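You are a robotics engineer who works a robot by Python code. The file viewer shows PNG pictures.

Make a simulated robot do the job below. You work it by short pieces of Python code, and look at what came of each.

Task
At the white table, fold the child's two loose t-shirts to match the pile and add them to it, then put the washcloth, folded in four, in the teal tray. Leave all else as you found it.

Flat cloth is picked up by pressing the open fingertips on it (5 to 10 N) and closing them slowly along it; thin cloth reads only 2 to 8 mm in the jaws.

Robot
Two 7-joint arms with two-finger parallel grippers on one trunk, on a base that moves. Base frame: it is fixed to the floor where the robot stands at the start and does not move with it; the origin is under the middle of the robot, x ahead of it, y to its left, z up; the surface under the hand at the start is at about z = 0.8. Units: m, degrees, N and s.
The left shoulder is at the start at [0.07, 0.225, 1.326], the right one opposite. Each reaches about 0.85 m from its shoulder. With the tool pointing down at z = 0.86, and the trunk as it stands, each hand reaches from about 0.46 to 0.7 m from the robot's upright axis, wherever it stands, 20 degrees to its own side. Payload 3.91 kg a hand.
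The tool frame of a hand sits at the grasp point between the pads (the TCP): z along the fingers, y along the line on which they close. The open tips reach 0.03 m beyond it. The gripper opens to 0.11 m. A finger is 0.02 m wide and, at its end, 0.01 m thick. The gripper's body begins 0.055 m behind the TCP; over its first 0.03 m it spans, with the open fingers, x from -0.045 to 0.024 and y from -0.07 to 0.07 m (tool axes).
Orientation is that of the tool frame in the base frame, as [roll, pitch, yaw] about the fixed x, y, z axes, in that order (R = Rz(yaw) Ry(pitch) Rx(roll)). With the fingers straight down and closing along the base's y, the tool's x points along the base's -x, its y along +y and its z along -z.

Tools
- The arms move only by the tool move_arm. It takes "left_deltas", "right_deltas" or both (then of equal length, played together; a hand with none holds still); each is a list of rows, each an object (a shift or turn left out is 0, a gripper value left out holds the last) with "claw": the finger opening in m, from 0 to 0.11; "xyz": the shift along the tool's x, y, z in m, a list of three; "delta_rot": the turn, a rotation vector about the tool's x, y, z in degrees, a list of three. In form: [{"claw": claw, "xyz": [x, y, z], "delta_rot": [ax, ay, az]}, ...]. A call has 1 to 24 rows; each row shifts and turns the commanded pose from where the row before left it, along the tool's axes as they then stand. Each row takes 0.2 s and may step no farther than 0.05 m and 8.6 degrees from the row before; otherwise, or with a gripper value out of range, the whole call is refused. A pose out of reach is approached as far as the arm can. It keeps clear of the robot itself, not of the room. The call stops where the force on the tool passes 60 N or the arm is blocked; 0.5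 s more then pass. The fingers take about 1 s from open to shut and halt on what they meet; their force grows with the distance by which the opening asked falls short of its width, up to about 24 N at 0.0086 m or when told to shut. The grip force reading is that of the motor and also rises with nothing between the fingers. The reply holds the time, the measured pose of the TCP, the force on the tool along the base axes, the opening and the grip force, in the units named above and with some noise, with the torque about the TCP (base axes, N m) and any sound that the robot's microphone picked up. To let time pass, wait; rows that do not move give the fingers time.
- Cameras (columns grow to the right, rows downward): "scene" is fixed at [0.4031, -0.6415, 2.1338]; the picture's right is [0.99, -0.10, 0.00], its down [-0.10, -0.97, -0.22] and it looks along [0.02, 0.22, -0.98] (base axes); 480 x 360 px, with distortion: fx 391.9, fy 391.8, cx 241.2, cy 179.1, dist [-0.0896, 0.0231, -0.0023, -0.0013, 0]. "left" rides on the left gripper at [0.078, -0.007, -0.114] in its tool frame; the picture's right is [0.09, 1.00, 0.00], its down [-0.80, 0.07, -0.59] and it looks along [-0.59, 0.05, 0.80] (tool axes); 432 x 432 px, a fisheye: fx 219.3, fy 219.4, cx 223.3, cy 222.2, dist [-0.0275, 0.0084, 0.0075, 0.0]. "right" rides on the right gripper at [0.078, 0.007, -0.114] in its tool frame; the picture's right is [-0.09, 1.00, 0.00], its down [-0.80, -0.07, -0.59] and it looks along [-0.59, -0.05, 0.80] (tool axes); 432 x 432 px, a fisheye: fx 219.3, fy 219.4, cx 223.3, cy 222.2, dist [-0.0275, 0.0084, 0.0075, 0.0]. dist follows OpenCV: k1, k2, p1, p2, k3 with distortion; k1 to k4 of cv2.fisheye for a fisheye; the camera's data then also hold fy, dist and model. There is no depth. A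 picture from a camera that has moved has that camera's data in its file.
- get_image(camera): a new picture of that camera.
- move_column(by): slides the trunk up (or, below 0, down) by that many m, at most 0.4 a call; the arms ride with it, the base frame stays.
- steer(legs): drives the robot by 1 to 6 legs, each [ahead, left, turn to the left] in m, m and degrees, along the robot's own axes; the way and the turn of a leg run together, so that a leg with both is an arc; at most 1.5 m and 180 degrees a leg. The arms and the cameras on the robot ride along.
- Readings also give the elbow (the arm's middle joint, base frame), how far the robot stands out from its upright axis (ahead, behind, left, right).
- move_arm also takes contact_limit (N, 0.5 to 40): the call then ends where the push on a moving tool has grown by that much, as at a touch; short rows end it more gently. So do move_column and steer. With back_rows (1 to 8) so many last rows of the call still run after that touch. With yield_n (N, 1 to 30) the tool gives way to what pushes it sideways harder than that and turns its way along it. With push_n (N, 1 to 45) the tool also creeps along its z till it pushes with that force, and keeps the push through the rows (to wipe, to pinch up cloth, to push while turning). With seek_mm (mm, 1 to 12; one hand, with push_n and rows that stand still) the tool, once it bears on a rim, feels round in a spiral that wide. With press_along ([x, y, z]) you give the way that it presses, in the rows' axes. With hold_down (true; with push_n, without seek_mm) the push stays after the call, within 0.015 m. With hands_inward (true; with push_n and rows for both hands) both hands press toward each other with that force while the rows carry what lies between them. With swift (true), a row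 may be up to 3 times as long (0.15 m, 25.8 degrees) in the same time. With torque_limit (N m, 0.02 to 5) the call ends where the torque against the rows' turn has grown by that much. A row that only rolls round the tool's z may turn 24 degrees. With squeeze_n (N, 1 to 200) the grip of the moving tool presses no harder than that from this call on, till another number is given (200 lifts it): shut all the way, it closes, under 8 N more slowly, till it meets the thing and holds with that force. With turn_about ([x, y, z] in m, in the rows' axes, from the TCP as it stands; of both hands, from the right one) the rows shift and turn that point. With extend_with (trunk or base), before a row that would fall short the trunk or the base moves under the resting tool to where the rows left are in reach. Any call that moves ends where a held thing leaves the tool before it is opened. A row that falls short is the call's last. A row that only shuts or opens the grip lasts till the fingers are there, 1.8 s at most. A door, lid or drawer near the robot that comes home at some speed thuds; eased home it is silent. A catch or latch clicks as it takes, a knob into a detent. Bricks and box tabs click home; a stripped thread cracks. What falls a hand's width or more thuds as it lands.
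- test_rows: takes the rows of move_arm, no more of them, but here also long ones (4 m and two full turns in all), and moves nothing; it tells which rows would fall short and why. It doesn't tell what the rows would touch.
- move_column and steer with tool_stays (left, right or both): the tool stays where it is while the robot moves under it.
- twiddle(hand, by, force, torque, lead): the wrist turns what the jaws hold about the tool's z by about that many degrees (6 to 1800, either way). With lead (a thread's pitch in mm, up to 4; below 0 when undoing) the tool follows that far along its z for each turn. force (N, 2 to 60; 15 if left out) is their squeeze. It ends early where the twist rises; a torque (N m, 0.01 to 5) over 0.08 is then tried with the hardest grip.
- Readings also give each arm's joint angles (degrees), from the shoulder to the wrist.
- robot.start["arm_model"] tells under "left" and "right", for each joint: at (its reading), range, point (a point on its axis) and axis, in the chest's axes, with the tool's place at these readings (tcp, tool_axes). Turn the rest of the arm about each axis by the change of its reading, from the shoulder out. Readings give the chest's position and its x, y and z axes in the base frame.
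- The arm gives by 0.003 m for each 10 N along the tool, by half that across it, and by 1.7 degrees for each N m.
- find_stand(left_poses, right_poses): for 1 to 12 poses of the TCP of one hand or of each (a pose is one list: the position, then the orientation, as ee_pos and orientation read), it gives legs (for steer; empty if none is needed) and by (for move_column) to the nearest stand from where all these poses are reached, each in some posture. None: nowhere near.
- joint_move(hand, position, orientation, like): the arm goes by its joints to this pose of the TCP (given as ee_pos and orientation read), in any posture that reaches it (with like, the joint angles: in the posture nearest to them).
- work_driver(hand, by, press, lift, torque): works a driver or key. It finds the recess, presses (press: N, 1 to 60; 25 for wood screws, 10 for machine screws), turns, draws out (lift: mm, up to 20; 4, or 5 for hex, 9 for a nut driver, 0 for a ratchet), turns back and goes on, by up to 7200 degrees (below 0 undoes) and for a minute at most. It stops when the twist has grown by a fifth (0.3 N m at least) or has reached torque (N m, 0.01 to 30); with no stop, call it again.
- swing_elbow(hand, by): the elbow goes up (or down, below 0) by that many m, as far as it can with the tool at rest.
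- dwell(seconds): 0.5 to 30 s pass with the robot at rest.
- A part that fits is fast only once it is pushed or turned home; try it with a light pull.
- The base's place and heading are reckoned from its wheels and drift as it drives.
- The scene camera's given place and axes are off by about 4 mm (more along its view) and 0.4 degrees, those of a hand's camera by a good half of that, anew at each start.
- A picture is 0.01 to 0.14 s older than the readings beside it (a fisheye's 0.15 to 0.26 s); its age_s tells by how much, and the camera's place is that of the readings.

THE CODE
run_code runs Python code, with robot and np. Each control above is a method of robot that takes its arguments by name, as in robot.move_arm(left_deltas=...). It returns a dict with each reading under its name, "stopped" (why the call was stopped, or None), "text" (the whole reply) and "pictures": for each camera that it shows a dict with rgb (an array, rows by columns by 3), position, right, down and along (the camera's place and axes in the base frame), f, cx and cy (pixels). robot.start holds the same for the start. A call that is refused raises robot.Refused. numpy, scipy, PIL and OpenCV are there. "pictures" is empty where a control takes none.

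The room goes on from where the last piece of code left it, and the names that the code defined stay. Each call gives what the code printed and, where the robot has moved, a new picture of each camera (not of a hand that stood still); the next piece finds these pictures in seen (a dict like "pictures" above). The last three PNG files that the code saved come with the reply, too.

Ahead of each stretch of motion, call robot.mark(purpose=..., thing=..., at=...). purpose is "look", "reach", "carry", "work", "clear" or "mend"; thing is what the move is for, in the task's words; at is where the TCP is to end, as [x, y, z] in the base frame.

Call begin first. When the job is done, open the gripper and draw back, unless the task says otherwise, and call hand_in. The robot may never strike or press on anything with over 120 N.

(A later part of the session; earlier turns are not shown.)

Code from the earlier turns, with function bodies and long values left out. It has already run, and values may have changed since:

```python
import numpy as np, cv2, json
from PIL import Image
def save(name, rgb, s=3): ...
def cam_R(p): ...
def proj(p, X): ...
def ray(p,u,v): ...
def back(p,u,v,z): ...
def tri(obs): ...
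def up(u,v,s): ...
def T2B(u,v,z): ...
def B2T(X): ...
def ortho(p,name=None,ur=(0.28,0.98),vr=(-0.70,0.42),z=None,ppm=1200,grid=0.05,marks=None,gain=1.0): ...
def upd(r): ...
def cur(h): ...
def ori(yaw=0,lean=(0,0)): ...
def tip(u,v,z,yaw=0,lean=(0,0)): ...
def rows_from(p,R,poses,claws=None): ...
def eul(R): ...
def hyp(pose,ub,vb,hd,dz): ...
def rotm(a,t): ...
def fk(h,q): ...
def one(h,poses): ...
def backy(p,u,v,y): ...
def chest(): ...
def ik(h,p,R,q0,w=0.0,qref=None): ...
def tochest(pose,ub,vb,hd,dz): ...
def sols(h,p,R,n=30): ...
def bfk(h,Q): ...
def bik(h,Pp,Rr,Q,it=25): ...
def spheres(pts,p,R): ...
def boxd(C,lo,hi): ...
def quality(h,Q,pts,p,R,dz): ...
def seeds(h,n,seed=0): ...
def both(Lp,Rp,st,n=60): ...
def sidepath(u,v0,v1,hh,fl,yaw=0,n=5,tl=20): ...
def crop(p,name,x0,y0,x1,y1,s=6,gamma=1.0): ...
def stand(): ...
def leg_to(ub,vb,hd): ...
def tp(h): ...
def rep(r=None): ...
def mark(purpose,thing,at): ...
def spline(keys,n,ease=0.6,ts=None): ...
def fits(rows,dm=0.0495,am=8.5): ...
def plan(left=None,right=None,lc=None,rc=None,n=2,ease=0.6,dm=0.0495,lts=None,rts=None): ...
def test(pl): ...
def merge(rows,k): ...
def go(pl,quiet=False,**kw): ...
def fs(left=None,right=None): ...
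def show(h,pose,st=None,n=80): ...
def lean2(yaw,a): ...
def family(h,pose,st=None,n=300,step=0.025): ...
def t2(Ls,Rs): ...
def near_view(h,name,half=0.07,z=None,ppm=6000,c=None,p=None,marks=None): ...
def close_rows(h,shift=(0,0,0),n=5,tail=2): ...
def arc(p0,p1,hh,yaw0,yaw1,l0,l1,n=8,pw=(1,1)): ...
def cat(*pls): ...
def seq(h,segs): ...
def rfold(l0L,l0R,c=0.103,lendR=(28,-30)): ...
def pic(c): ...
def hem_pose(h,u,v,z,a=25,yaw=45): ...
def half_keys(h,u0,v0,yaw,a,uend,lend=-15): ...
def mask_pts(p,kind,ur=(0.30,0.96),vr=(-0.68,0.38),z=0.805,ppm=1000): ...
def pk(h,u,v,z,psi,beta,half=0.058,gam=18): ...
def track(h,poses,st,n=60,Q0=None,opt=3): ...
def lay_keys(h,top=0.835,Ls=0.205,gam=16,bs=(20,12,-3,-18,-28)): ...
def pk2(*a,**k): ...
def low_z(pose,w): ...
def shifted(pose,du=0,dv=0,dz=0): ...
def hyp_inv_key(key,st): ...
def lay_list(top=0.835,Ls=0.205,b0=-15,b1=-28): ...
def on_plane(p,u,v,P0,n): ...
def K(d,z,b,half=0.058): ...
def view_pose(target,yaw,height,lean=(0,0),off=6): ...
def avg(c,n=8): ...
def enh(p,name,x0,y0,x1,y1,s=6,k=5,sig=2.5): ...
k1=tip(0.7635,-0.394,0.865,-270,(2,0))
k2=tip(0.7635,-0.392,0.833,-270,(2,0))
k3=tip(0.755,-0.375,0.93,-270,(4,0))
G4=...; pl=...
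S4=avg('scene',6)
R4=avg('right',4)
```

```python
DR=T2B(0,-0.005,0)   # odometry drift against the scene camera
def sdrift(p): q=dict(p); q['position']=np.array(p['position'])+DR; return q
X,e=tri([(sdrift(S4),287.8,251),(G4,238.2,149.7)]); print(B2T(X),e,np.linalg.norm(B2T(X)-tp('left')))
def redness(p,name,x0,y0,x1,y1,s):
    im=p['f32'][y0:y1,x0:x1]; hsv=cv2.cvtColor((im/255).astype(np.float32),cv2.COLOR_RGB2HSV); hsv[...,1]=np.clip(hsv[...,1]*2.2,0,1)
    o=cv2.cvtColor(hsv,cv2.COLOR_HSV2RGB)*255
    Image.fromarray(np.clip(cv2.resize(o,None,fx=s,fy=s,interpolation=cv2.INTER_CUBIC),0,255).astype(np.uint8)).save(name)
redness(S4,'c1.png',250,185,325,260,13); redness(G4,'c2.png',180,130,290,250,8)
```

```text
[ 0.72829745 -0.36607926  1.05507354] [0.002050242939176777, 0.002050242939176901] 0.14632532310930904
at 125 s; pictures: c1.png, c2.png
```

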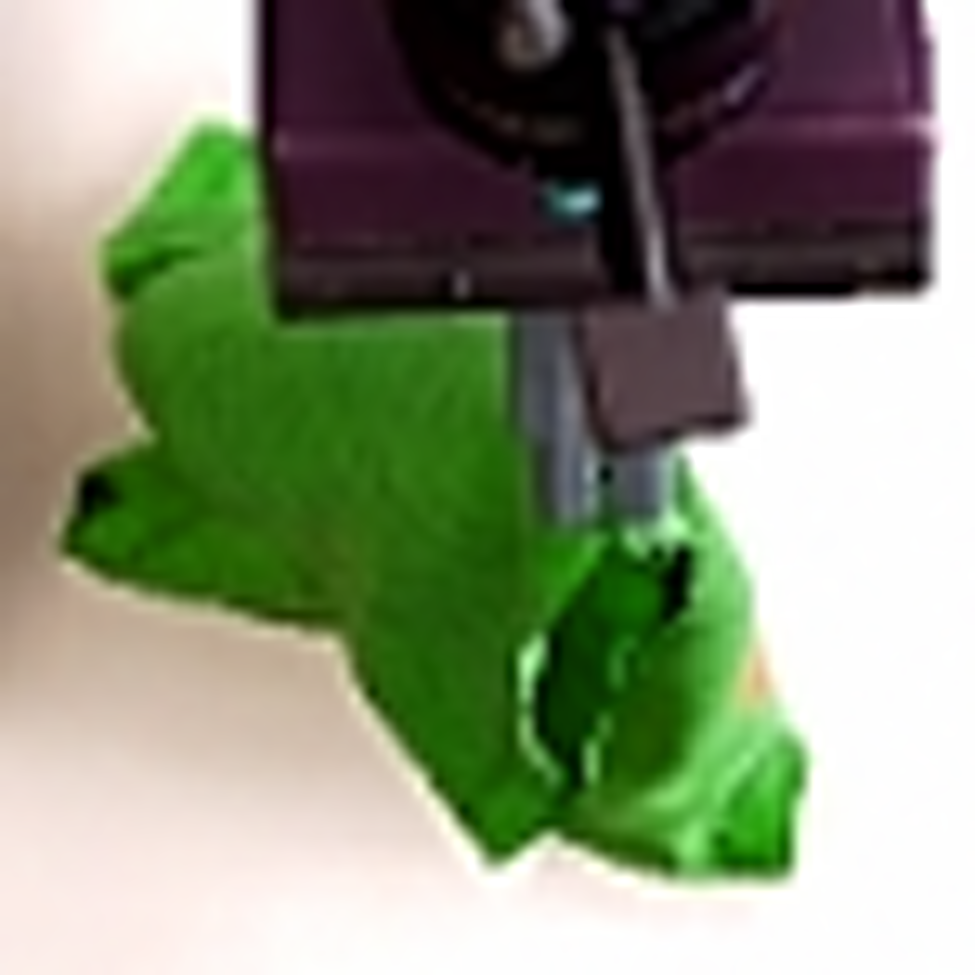

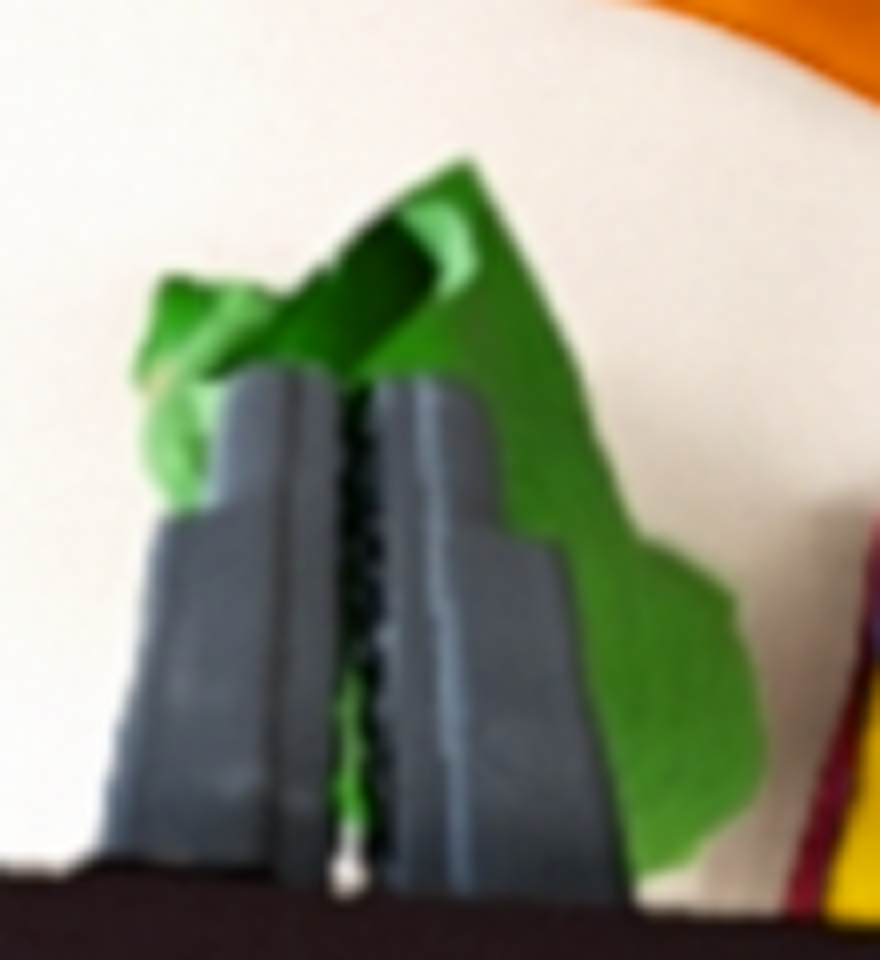

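```python
lg=leg_to(0.14,-0.04,-10); print(lg)
mark('carry','green t-shirt',T2B(0.70,0.14,1.21))
r=upd(robot.steer(legs=[lg])); rep(r)
S5=avg('scene',4); crop(S5,'c1.png',220,20,400,200,6,0.8)
```

```text
[-0.0508132362737772, 0.0740967071484687, 35.400000000000006]
left tip [0.6993 0.1486 1.1899] w 0.0019 gf 24.1 F [-0.9, 0.0, -1.8] q [125.1, 68.6, -105.9, 116.8, -75.2, 2.0, -70.5]
right tip [ 0.5428 -0.1114  0.9196] w 0.0403 gf 0.1 F [-0.4, 0.7, 0.0] q [82.6, 34.0, -106.8, 106.1, -51.0, -3.3, 100.9]
stand [ 0.14  -0.038 -8.9    0.   ] t 128.0
at 130 s; pictures: scene, right, left, c1.png
```

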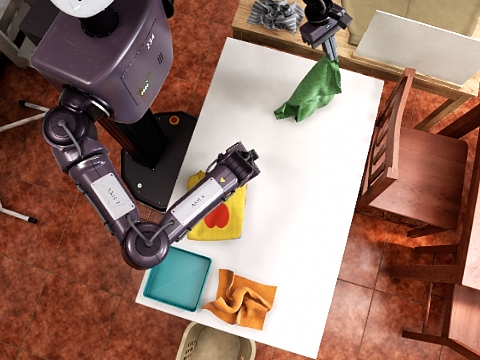

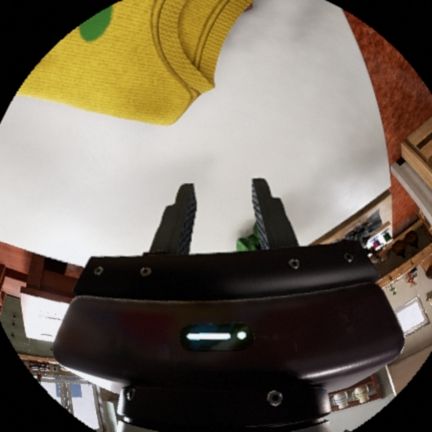

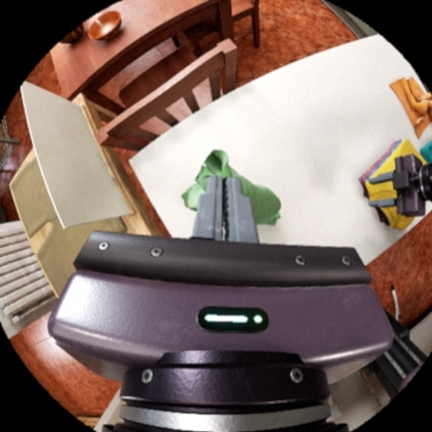

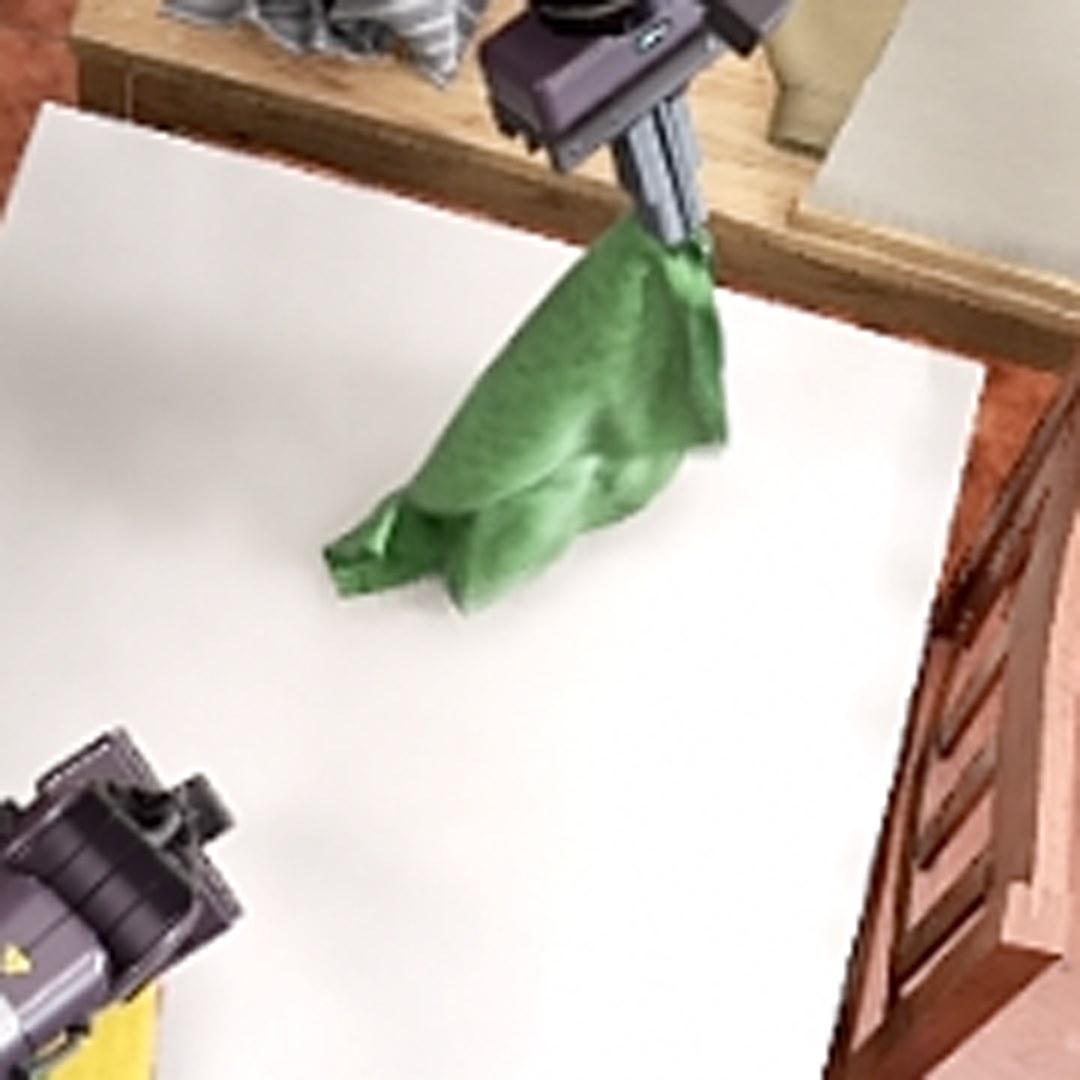

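```python
print(B2T(tri([(sdrift(S5),340.4,93.4),(seen['left'],218,150)])[0]))
Lk=[tip(0.665,0.115,1.08,143,(15,-18)),tip(0.57,0.045,0.93,148,(14,-10)),tip(0.485,-0.015,0.825,152,(12,-2))]
Rk=[tip(0.45,-0.20,0.945,35,(12,15))]
pl=plan(Lk,Rk,n=14); t=test(pl); print(t)
if 'every' in t[1]:
    mark('carry','green t-shirt',Lk[-1][0]); r=go(pl)
    S6=avg('scene',4); ortho(S6,'o_scene.png',ur=(0.35,0.90),vr=(-0.2,0.35),z=0.815,ppm=1800)
```

```text
[0.76096105 0.13458585 1.04061126]
(14, 'every row is in reach')
NOTE ["left joints allow a turn about the tool's z of: [160.0, -360.0]", "right joints allow a turn about the tool's z of: [60.0, -290.0]"]
left tip [ 0.4847 -0.017   0.8246] w 0.0019 gf 24.1 F [1.3, 0.7, 0.1] q [75.9, 23.5, -120.9, 111.5, -58.3, -37.2, -25.1]
right tip [ 0.4506 -0.2017  0.9452] w 0.0403 gf 0.1 F [1.0, 0.1, -1.5] q [84.6, 58.7, -110.5, 134.5, -53.0, -22.5, 112.2]
stand [ 0.14  -0.038 -8.9    0.   ] t 134.0
at 134 s; pictures: scene, right, left, o_scene.png
```

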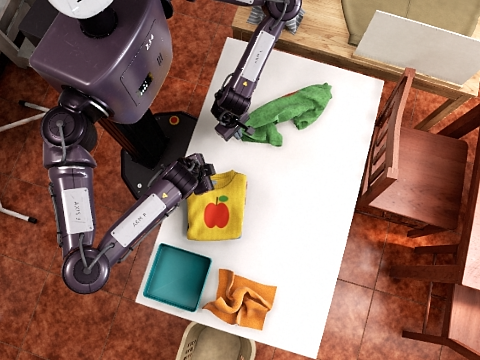

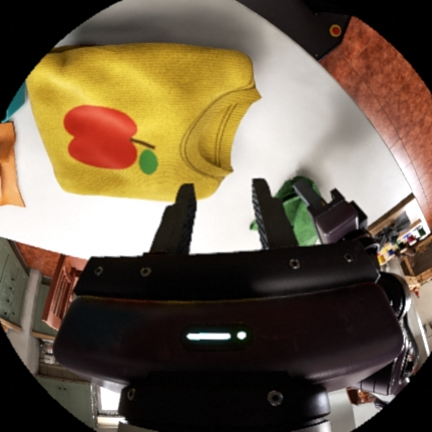

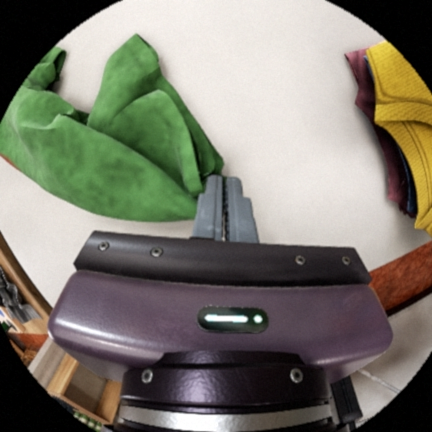

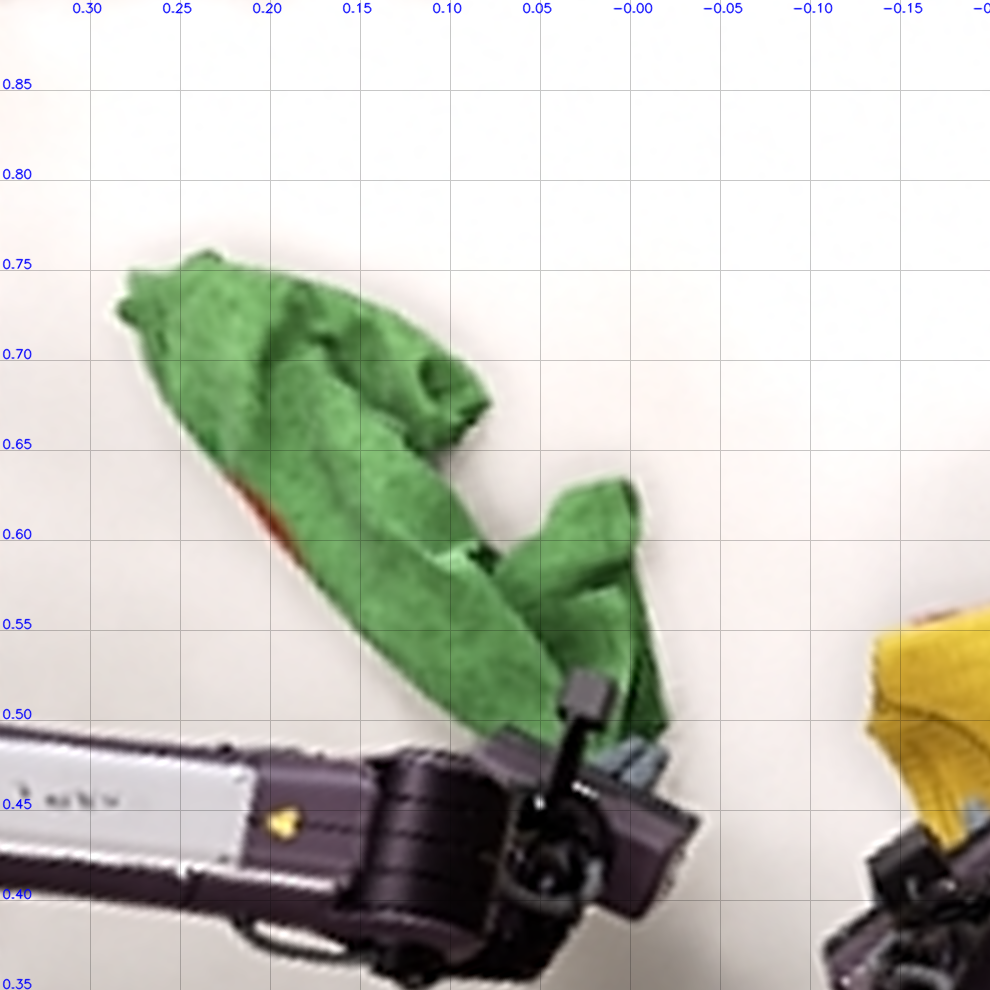

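```python
G6=avg('left',10); enh(G6,'c1.png',0,20,240,230,5,k=3); 
ortho(G6,'o_left.png',ur=(0.42,0.80),vr=(-0.06,0.32),z=0.815,ppm=2600,gain=1.2)
S6=avg('scene',10); enh(S6,'c2.png',230,70,345,155,11,k=2,sig=2)
```

```text
at 134 s; pictures: c1.png, o_left.png, c2.png
```

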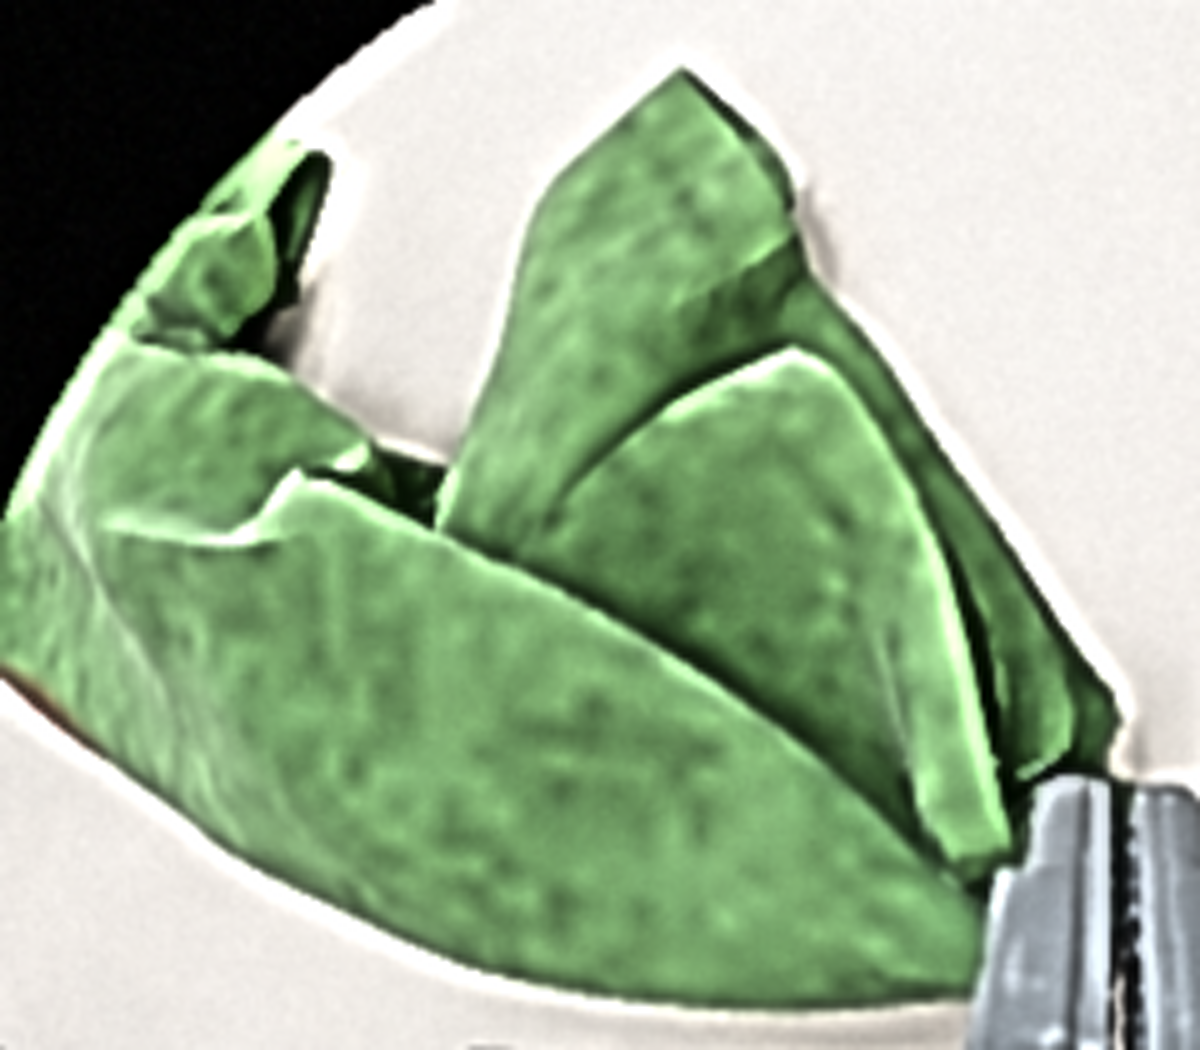

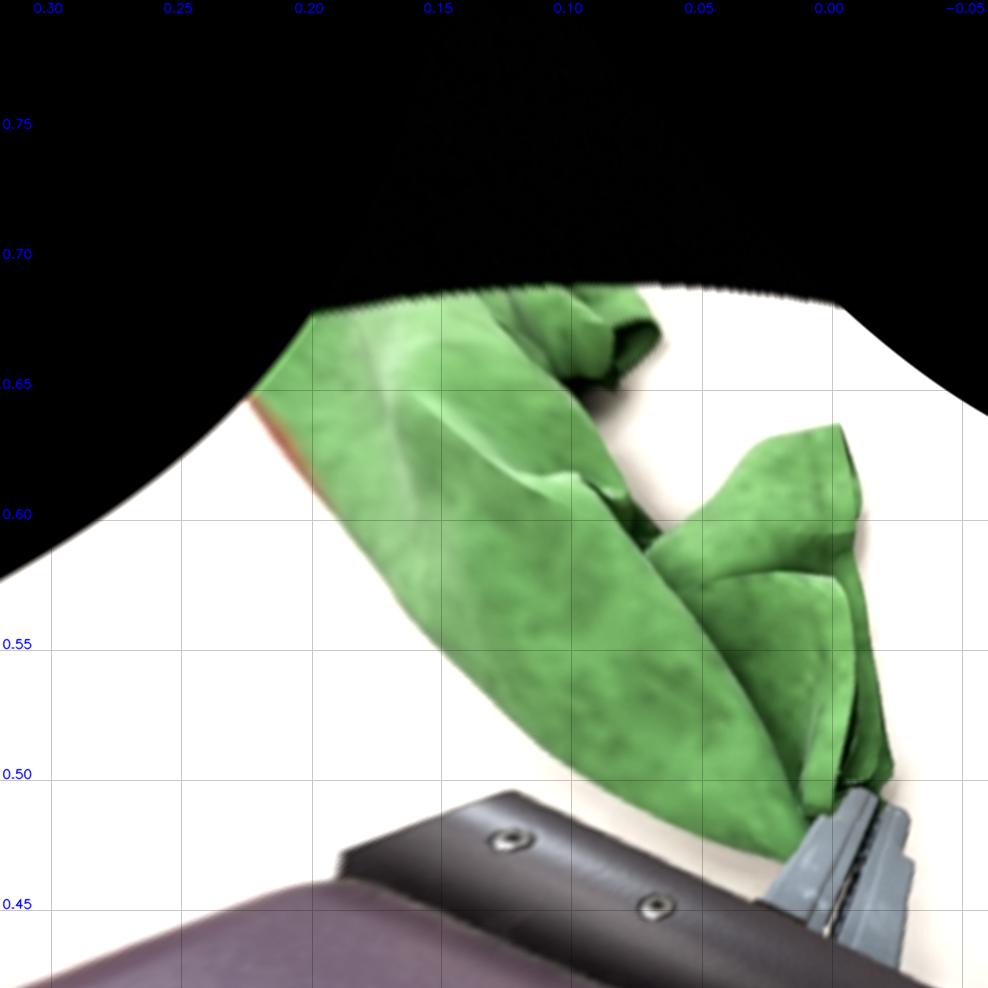

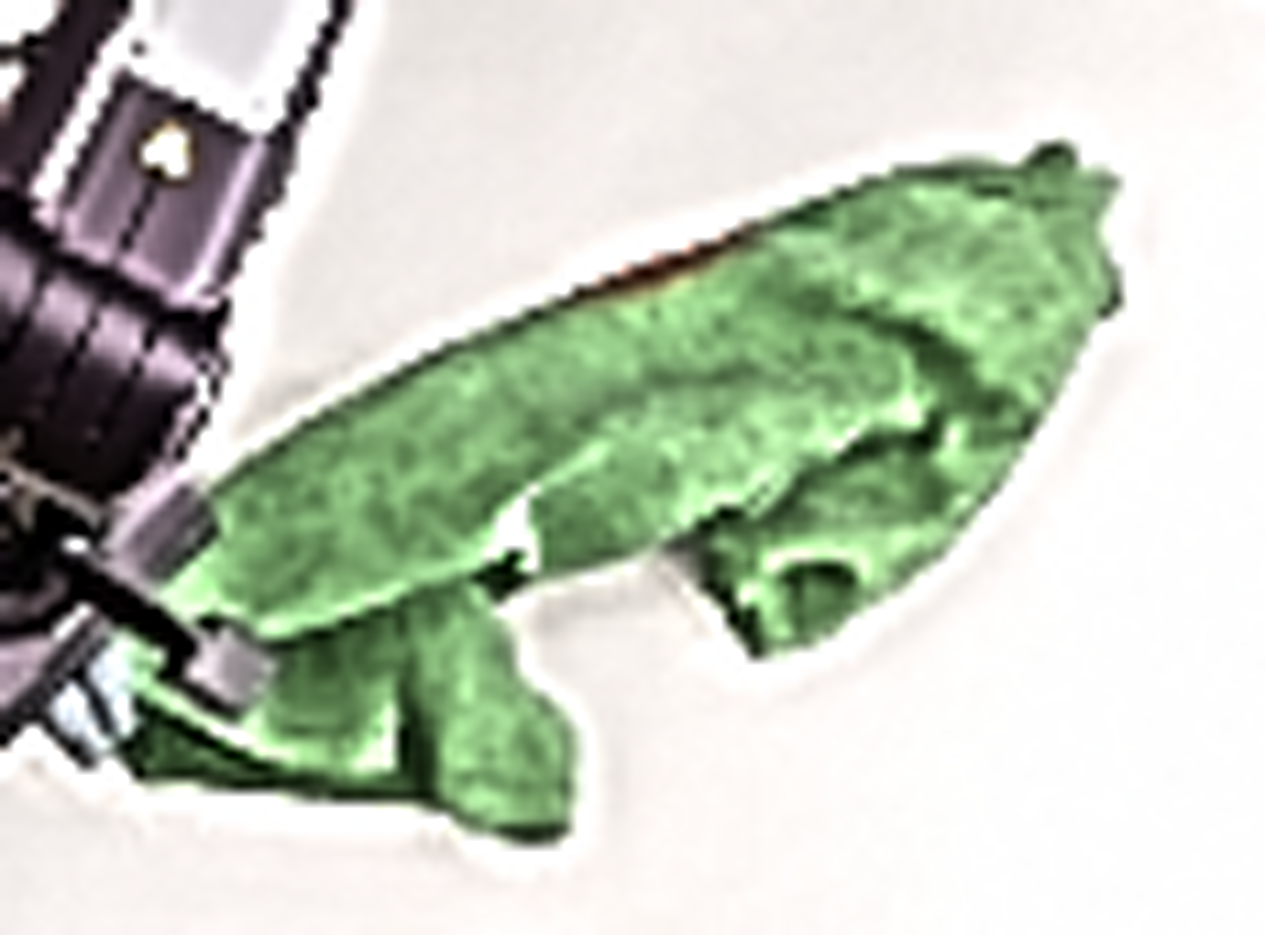

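```python
vp=view_pose((0.69,0.17,0.82),115,0.24,(10,0),8); print(B2T(vp[0]+0.03*vp[1][:,2]))
a=tip(0.484,-0.018,0.826,152,(12,-2)); b=tip(0.49,-0.01,0.885,148,(12,-2))
pl={'left_deltas':seq('left',[([a],1,0.025,0),([b],3,0.025,0.3),([tip(0.58,0.09,0.93,130,(11,0)),vp],8,0.10,0.4)])}
pl['left_deltas'][0]={'claw':0.025}
print(fits(pl['left_deltas'])); t=test(pl); print(t)
if 'every' in t[1]:
    mark('reach','green t-shirt',vp[0]); r=go(pl)
    G7=avg('left',10); enh(G7,'c1.png',90,10,390,250,4,k=3)
    ortho(G7,'o_left.png',ur=(0.44,0.82),vr=(-0.06,0.32),z=0.815,ppm=2600,gain=1.15)
```

```text
[0.65476913 0.20997257 0.91246351]
Traceback (most recent call last):
  File "code69", line 6, in <module>
    print(fits(pl['left_deltas'])); t=test(pl); print(t)
          ~~~~^^^^^^^^^^^^^^^^^^^
  File "code12", line 15, in fits
    return all(np.linalg.norm(r['xyz'])<=dm and np.linalg.norm(r['delta_rot'])<=am for r in rows)
  File "code12", line 15, in <genexpr>
    return all(np.linalg.norm(r['xyz'])<=dm and np.linalg.norm(r['delta_rot'])<=am for r in rows)
                              ~^^^^^^^
KeyError: 'xyz'
at 134 s; pictures: none, as the robot has not moved
```

```python
def fits(rows,dm=0.0495,am=8.5):
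    return all(np.linalg.norm(r.get('xyz',[0]))<=dm and np.linalg.norm(r.get('delta_rot',[0]))<=am for r in rows)
pl={'left_deltas':[{'claw':0.025}]+seq('left',[([b],3,0.025,0.3),([tip(0.58,0.09,0.93,130,(11,0)),vp],9,0.10,0.4)])}
print(fits(pl['left_deltas'])); t=test(pl); print(t)
if 'every' in t[1]:
    mark('reach','green t-shirt',vp[0]); r=go(pl)
    G7=avg('left',10); enh(G7,'c1.png',90,10,390,250,4,k=3)
    ortho(G7,'o_left.png',ur=(0.44,0.82),vr=(-0.06,0.32),z=0.815,ppm=2600,gain=1.15)
```

```text
True
(13, 'every row is in reach')
NOTE ["left joints allow a turn about the tool's z of: [70.0, -280.0]"]
left tip [0.6568 0.2123 0.9121] w 0.0999 gf 0.0 F [0.6, 1.5, -0.3] q [96.9, 62.6, -122.9, 103.9, -56.2, -10.7, -107.2]
right tip [ 0.4509 -0.2007  0.9453] w 0.0403 gf 0.0 F [1.0, -0.1, -1.5] q [84.6, 58.7, -110.5, 134.5, -53.0, -22.5, 112.2]
stand [ 0.14  -0.038 -8.9    0.   ] t 138.5
at 138 s; pictures: scene, left, c1.png, o_left.png
```

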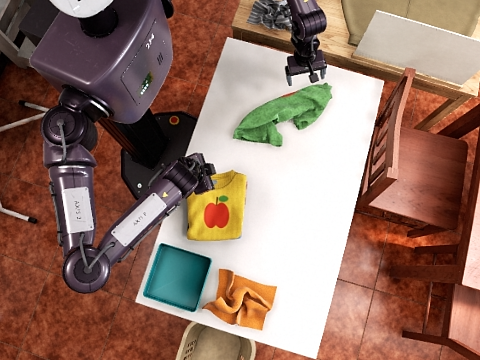

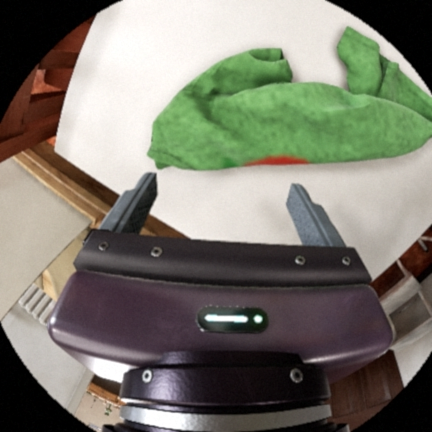

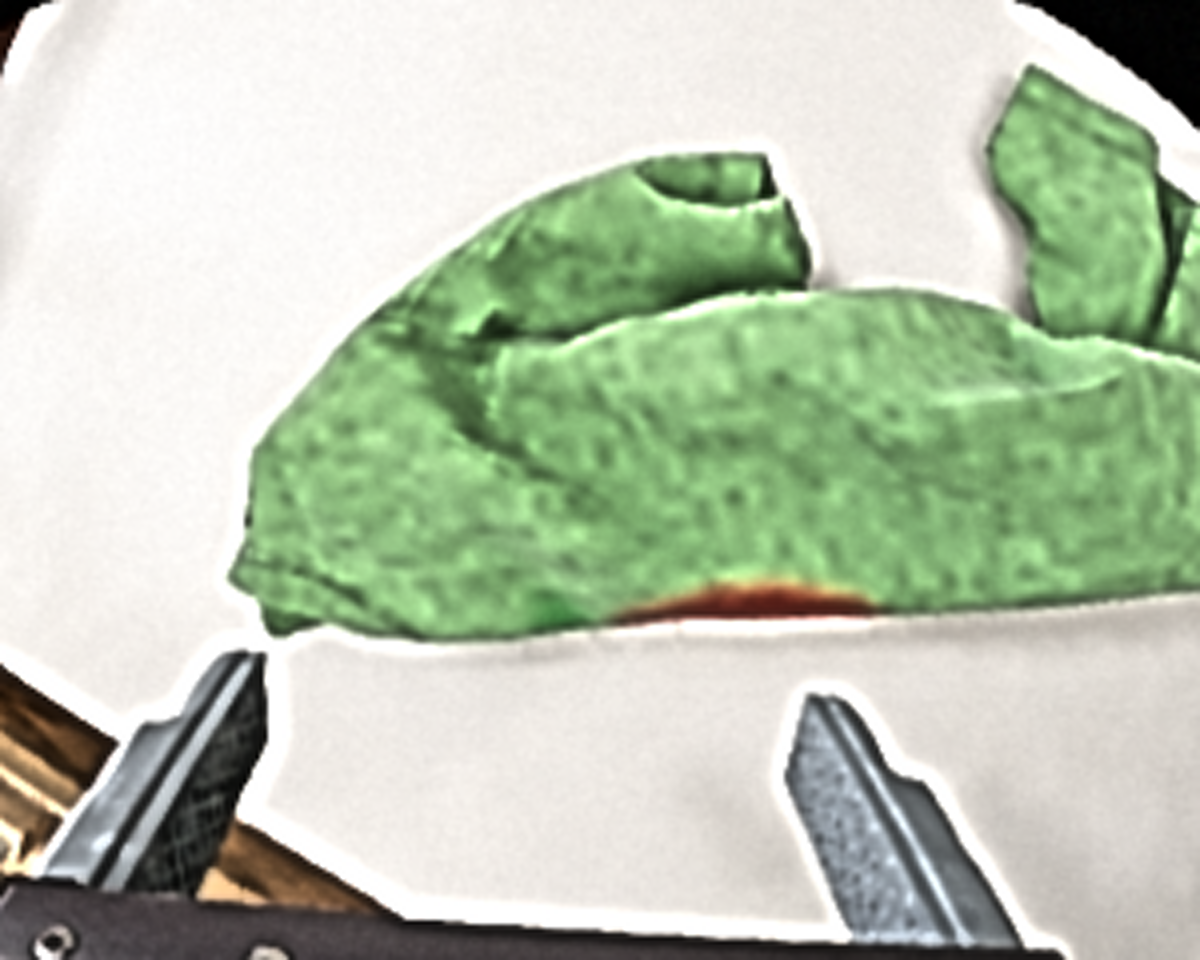

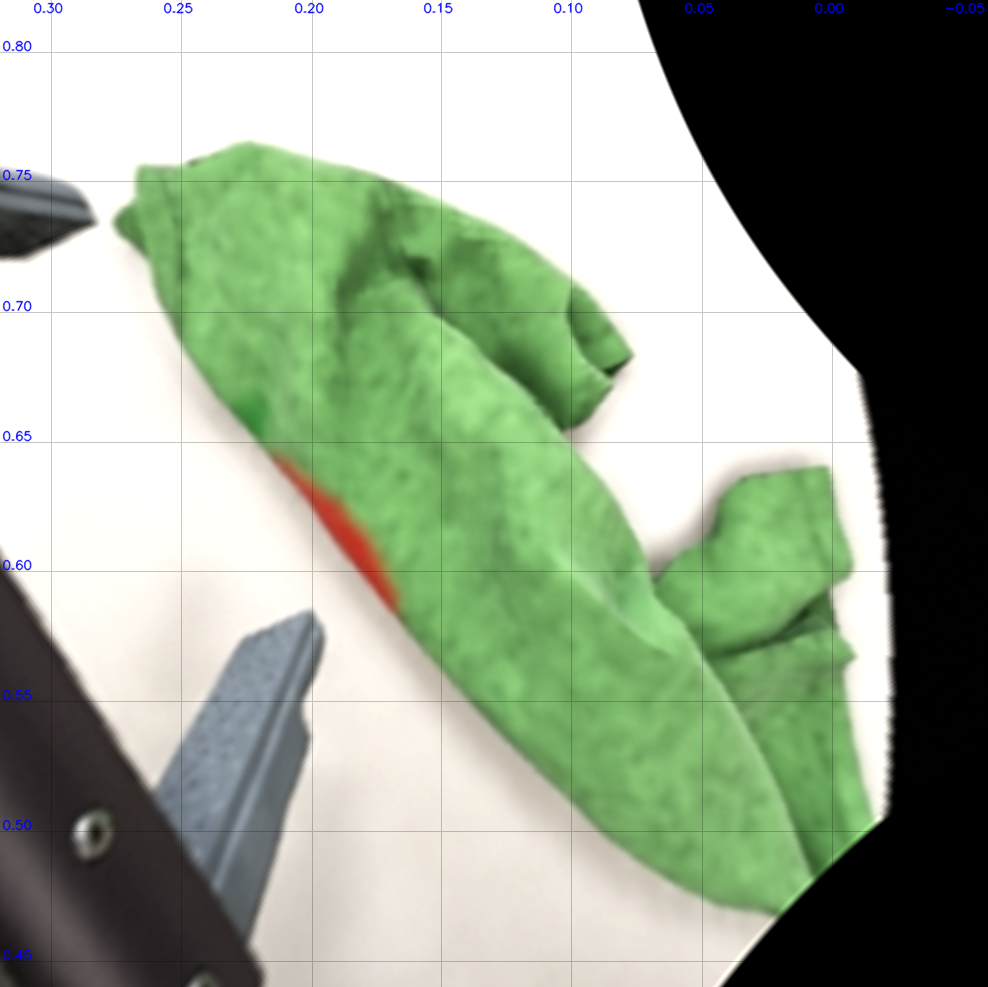

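```python
pre=tip(0.745,0.175,0.875,170,(0,0))
pl=plan([tip(0.71,0.195,0.905,145,(5,0)),pre],None,0.07,n=8,ease=0.3); t=test(pl); print(t)
if 'every' in t[1]:
    mark('reach','green t-shirt',pre[0]); r=go(pl)
    G8=avg('left',10); enh(G8,'c1.png',70,70,390,250,4,k=3); crop(G8,'c2.png',70,70,390,250,4,0.7)
```

```text
(8, 'every row is in reach')
NOTE ["left joints allow a turn about the tool's z of: [130.0, -250.0]"]
left tip [0.7449 0.175  0.8755] w 0.0699 gf 0.1 F [-1.0, 1.2, 0.6] q [83.4, 37.6, -111.2, 63.8, -64.7, 6.2, -62.4]
right tip [ 0.4509 -0.2011  0.9453] w 0.0403 gf 0.0 F [1.1, -0.5, -1.4] q [84.6, 58.8, -110.5, 134.7, -53.0, -22.6, 112.2]
stand [ 0.14  -0.038 -8.9    0.   ] t 140.5
at 140 s; pictures: scene, left, c1.png, c2.png
```

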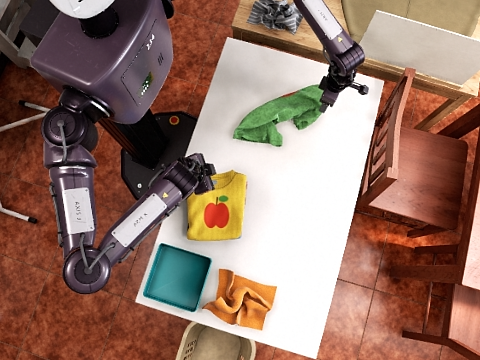

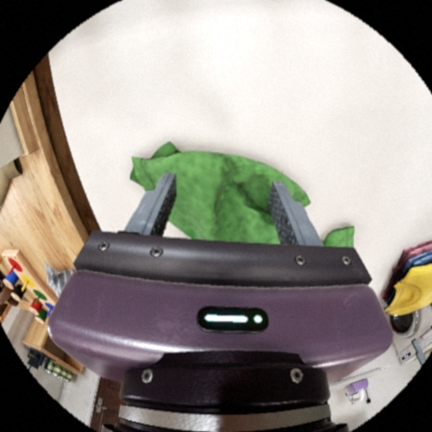

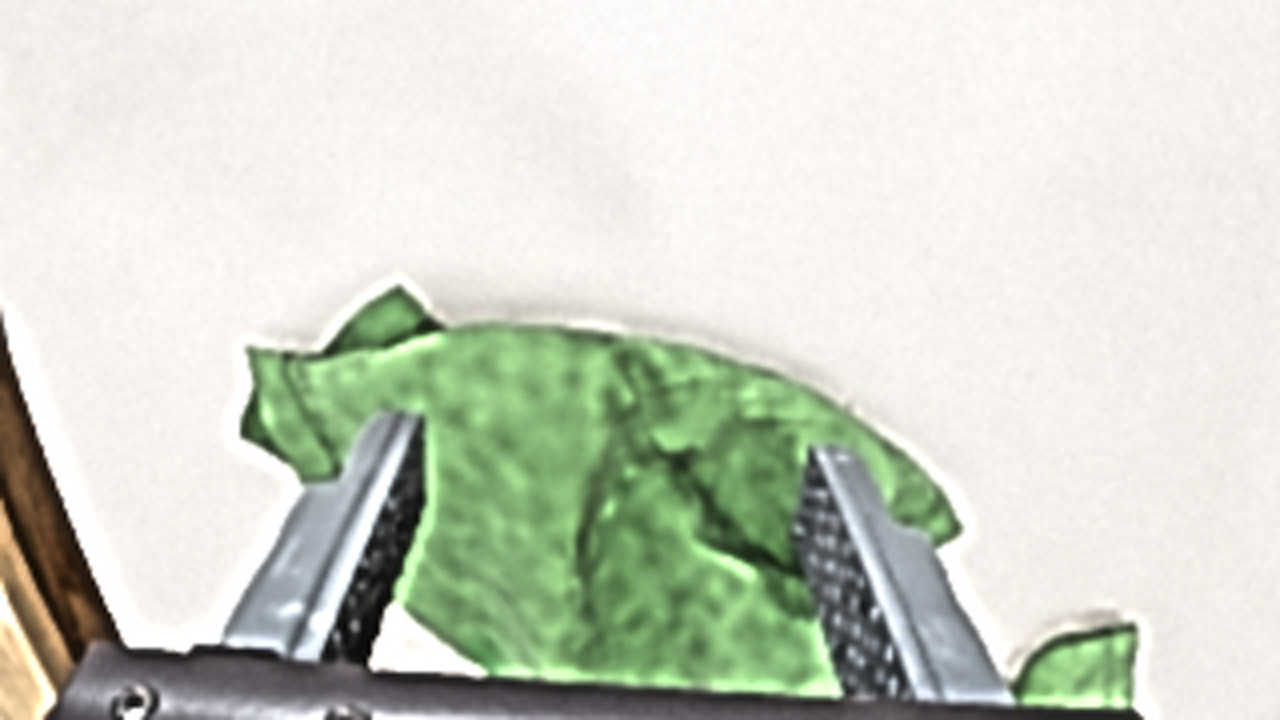

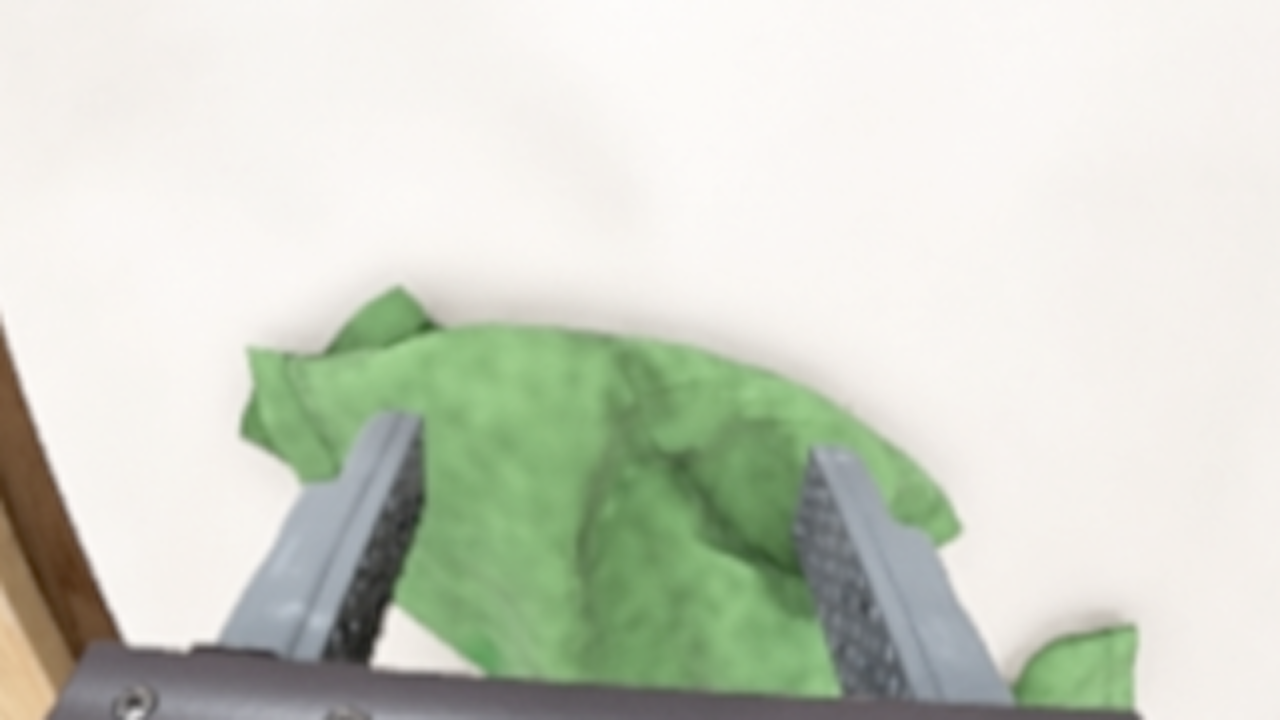

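```python
for nm,a,b in (('collar tip',(147.6,154),(132.3,157)),('armhole top',(184,90.5),(225,155.5)),('cuff',(281.5,48.5),(310,201)),('hem piece',(348,26.5),(354,226.3)),('crease',(213,91),(241,184))):
    X,e=tri([(G7,*a),(G8,*b)]); print(nm,B2T(X).round(4),np.round(e,4))
ortho(G8,'o_left.png',ur=(0.64,0.80),vr=(0.06,0.30),z=0.812,ppm=4500,grid=0.02,gain=1.1);
ortho(G7,'o_left2.png',ur=(0.64,0.80),vr=(0.06,0.30),z=0.812,ppm=4500,grid=0.02,gain=1.1);
```

```text
collar tip [0.7587 0.2722 0.8041] [0.0014 0.0014]
armhole top [0.7494 0.1738 0.8109] [0. 0.]
cuff [0.6829 0.073  0.8003] [0.001 0.001]
hem piece [ 0.6376 -0.0052  0.8022] [0.0005 0.0005]
crease [0.7182 0.1591 0.815 ] [0.0005 0.0005]
at 140 s; pictures: o_left.png, o_left2.png
```

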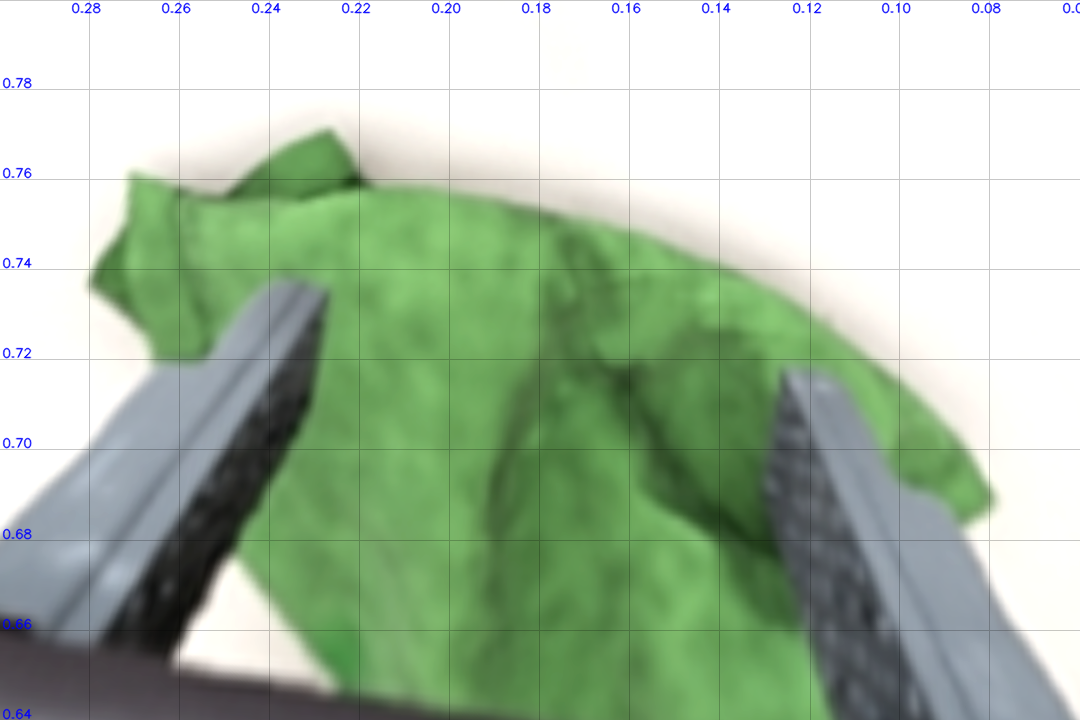

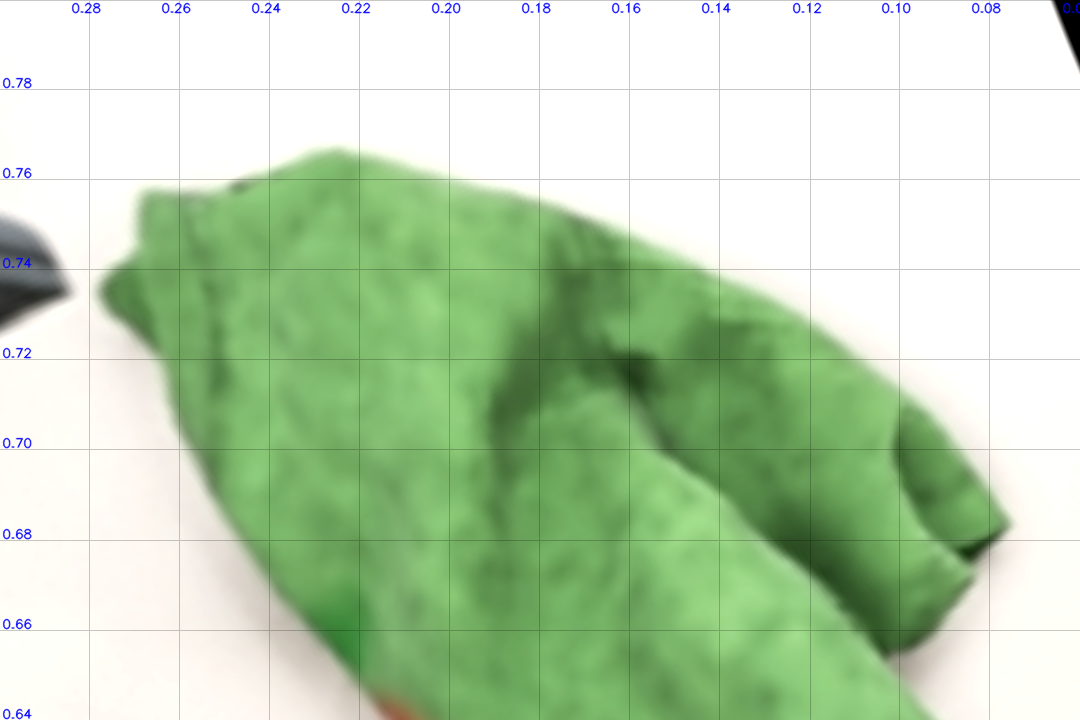

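```python
k1=tip(0.7445,0.176,0.835,80,(0,0)); k2=tip(0.7435,0.176,0.8035,78,(0,0))
pl={'left_deltas':seq('left',[([k1],12,0.03,0.15),([k2],3,0.03,0.5)])}
print(fits(pl['left_deltas'])); t=test(pl); print(t)
if 'every' in t[1] and fits(pl['left_deltas']):
    mark('reach','green t-shirt',k2[0]); r=go(pl)
    r=go({'left_deltas':[{'claw':0.02},{'claw':0.0}]})
    k3=tip(0.73,0.185,0.90,90,(4,0))
    mark('carry','green t-shirt',k3[0]); r=go(plan([k3],None,0.0,n=5))
    crop(pic('left'),'c1.png',70,40,390,250,4,0.7)
```

```text
True
(15, 'every row is in reach')
NOTE ["left joints allow a turn about the tool's z of: [30.0, -360.0]"]
left tip [0.7435 0.176  0.8049] w 0.03 gf 0.1 F [-0.7, 0.9, 4.9] q [81.8, 28.7, -129.7, 56.2, -48.6, 15.6, -147.0]
right tip [ 0.4503 -0.2014  0.9453] w 0.0403 gf 0.1 F [1.1, 0.2, -0.7] q [84.6, 58.8, -110.5, 134.7, -53.1, -22.5, 112.2]
stand [ 0.14  -0.038 -8.9    0.   ] t 143.9
NOTE ["left joints allow a turn about the tool's z of: [30.0, -360.0]"]
left tip [0.7439 0.1758 0.8045] w 0.0038 gf 5.3 F [-0.6, 1.0, 5.6] q [81.8, 28.8, -129.6, 56.3, -48.4, 15.7, -147.1]
right tip [ 0.4505 -0.2013  0.9453] w 0.0403 gf 0.1 F [1.1, 0.2, -0.7] q [84.6, 58.8, -110.5, 134.6, -53.1, -22.5, 112.2]
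stand [ 0.14  -0.038 -8.9    0.   ] t 149.7
NOTE ["left joints allow a turn about the tool's z of: [50.0, -320.0]"]
left tip [0.7289 0.1872 0.8983] w 0.0034 gf 4.1 F [-0.8, -0.1, -0.5] q [94.7, 43.6, -124.6, 79.5, -56.7, 5.6, -133.6]
right tip [ 0.4507 -0.2009  0.9454] w 0.0403 gf 0.0 F [0.6, 0.5, -0.6] q [84.6, 58.8, -110.5, 134.7, -53.1, -22.5, 112.3]
stand [ 0.14  -0.038 -8.9    0.   ] t 151.8
at 152 s; pictures: scene, left, c1.png
```

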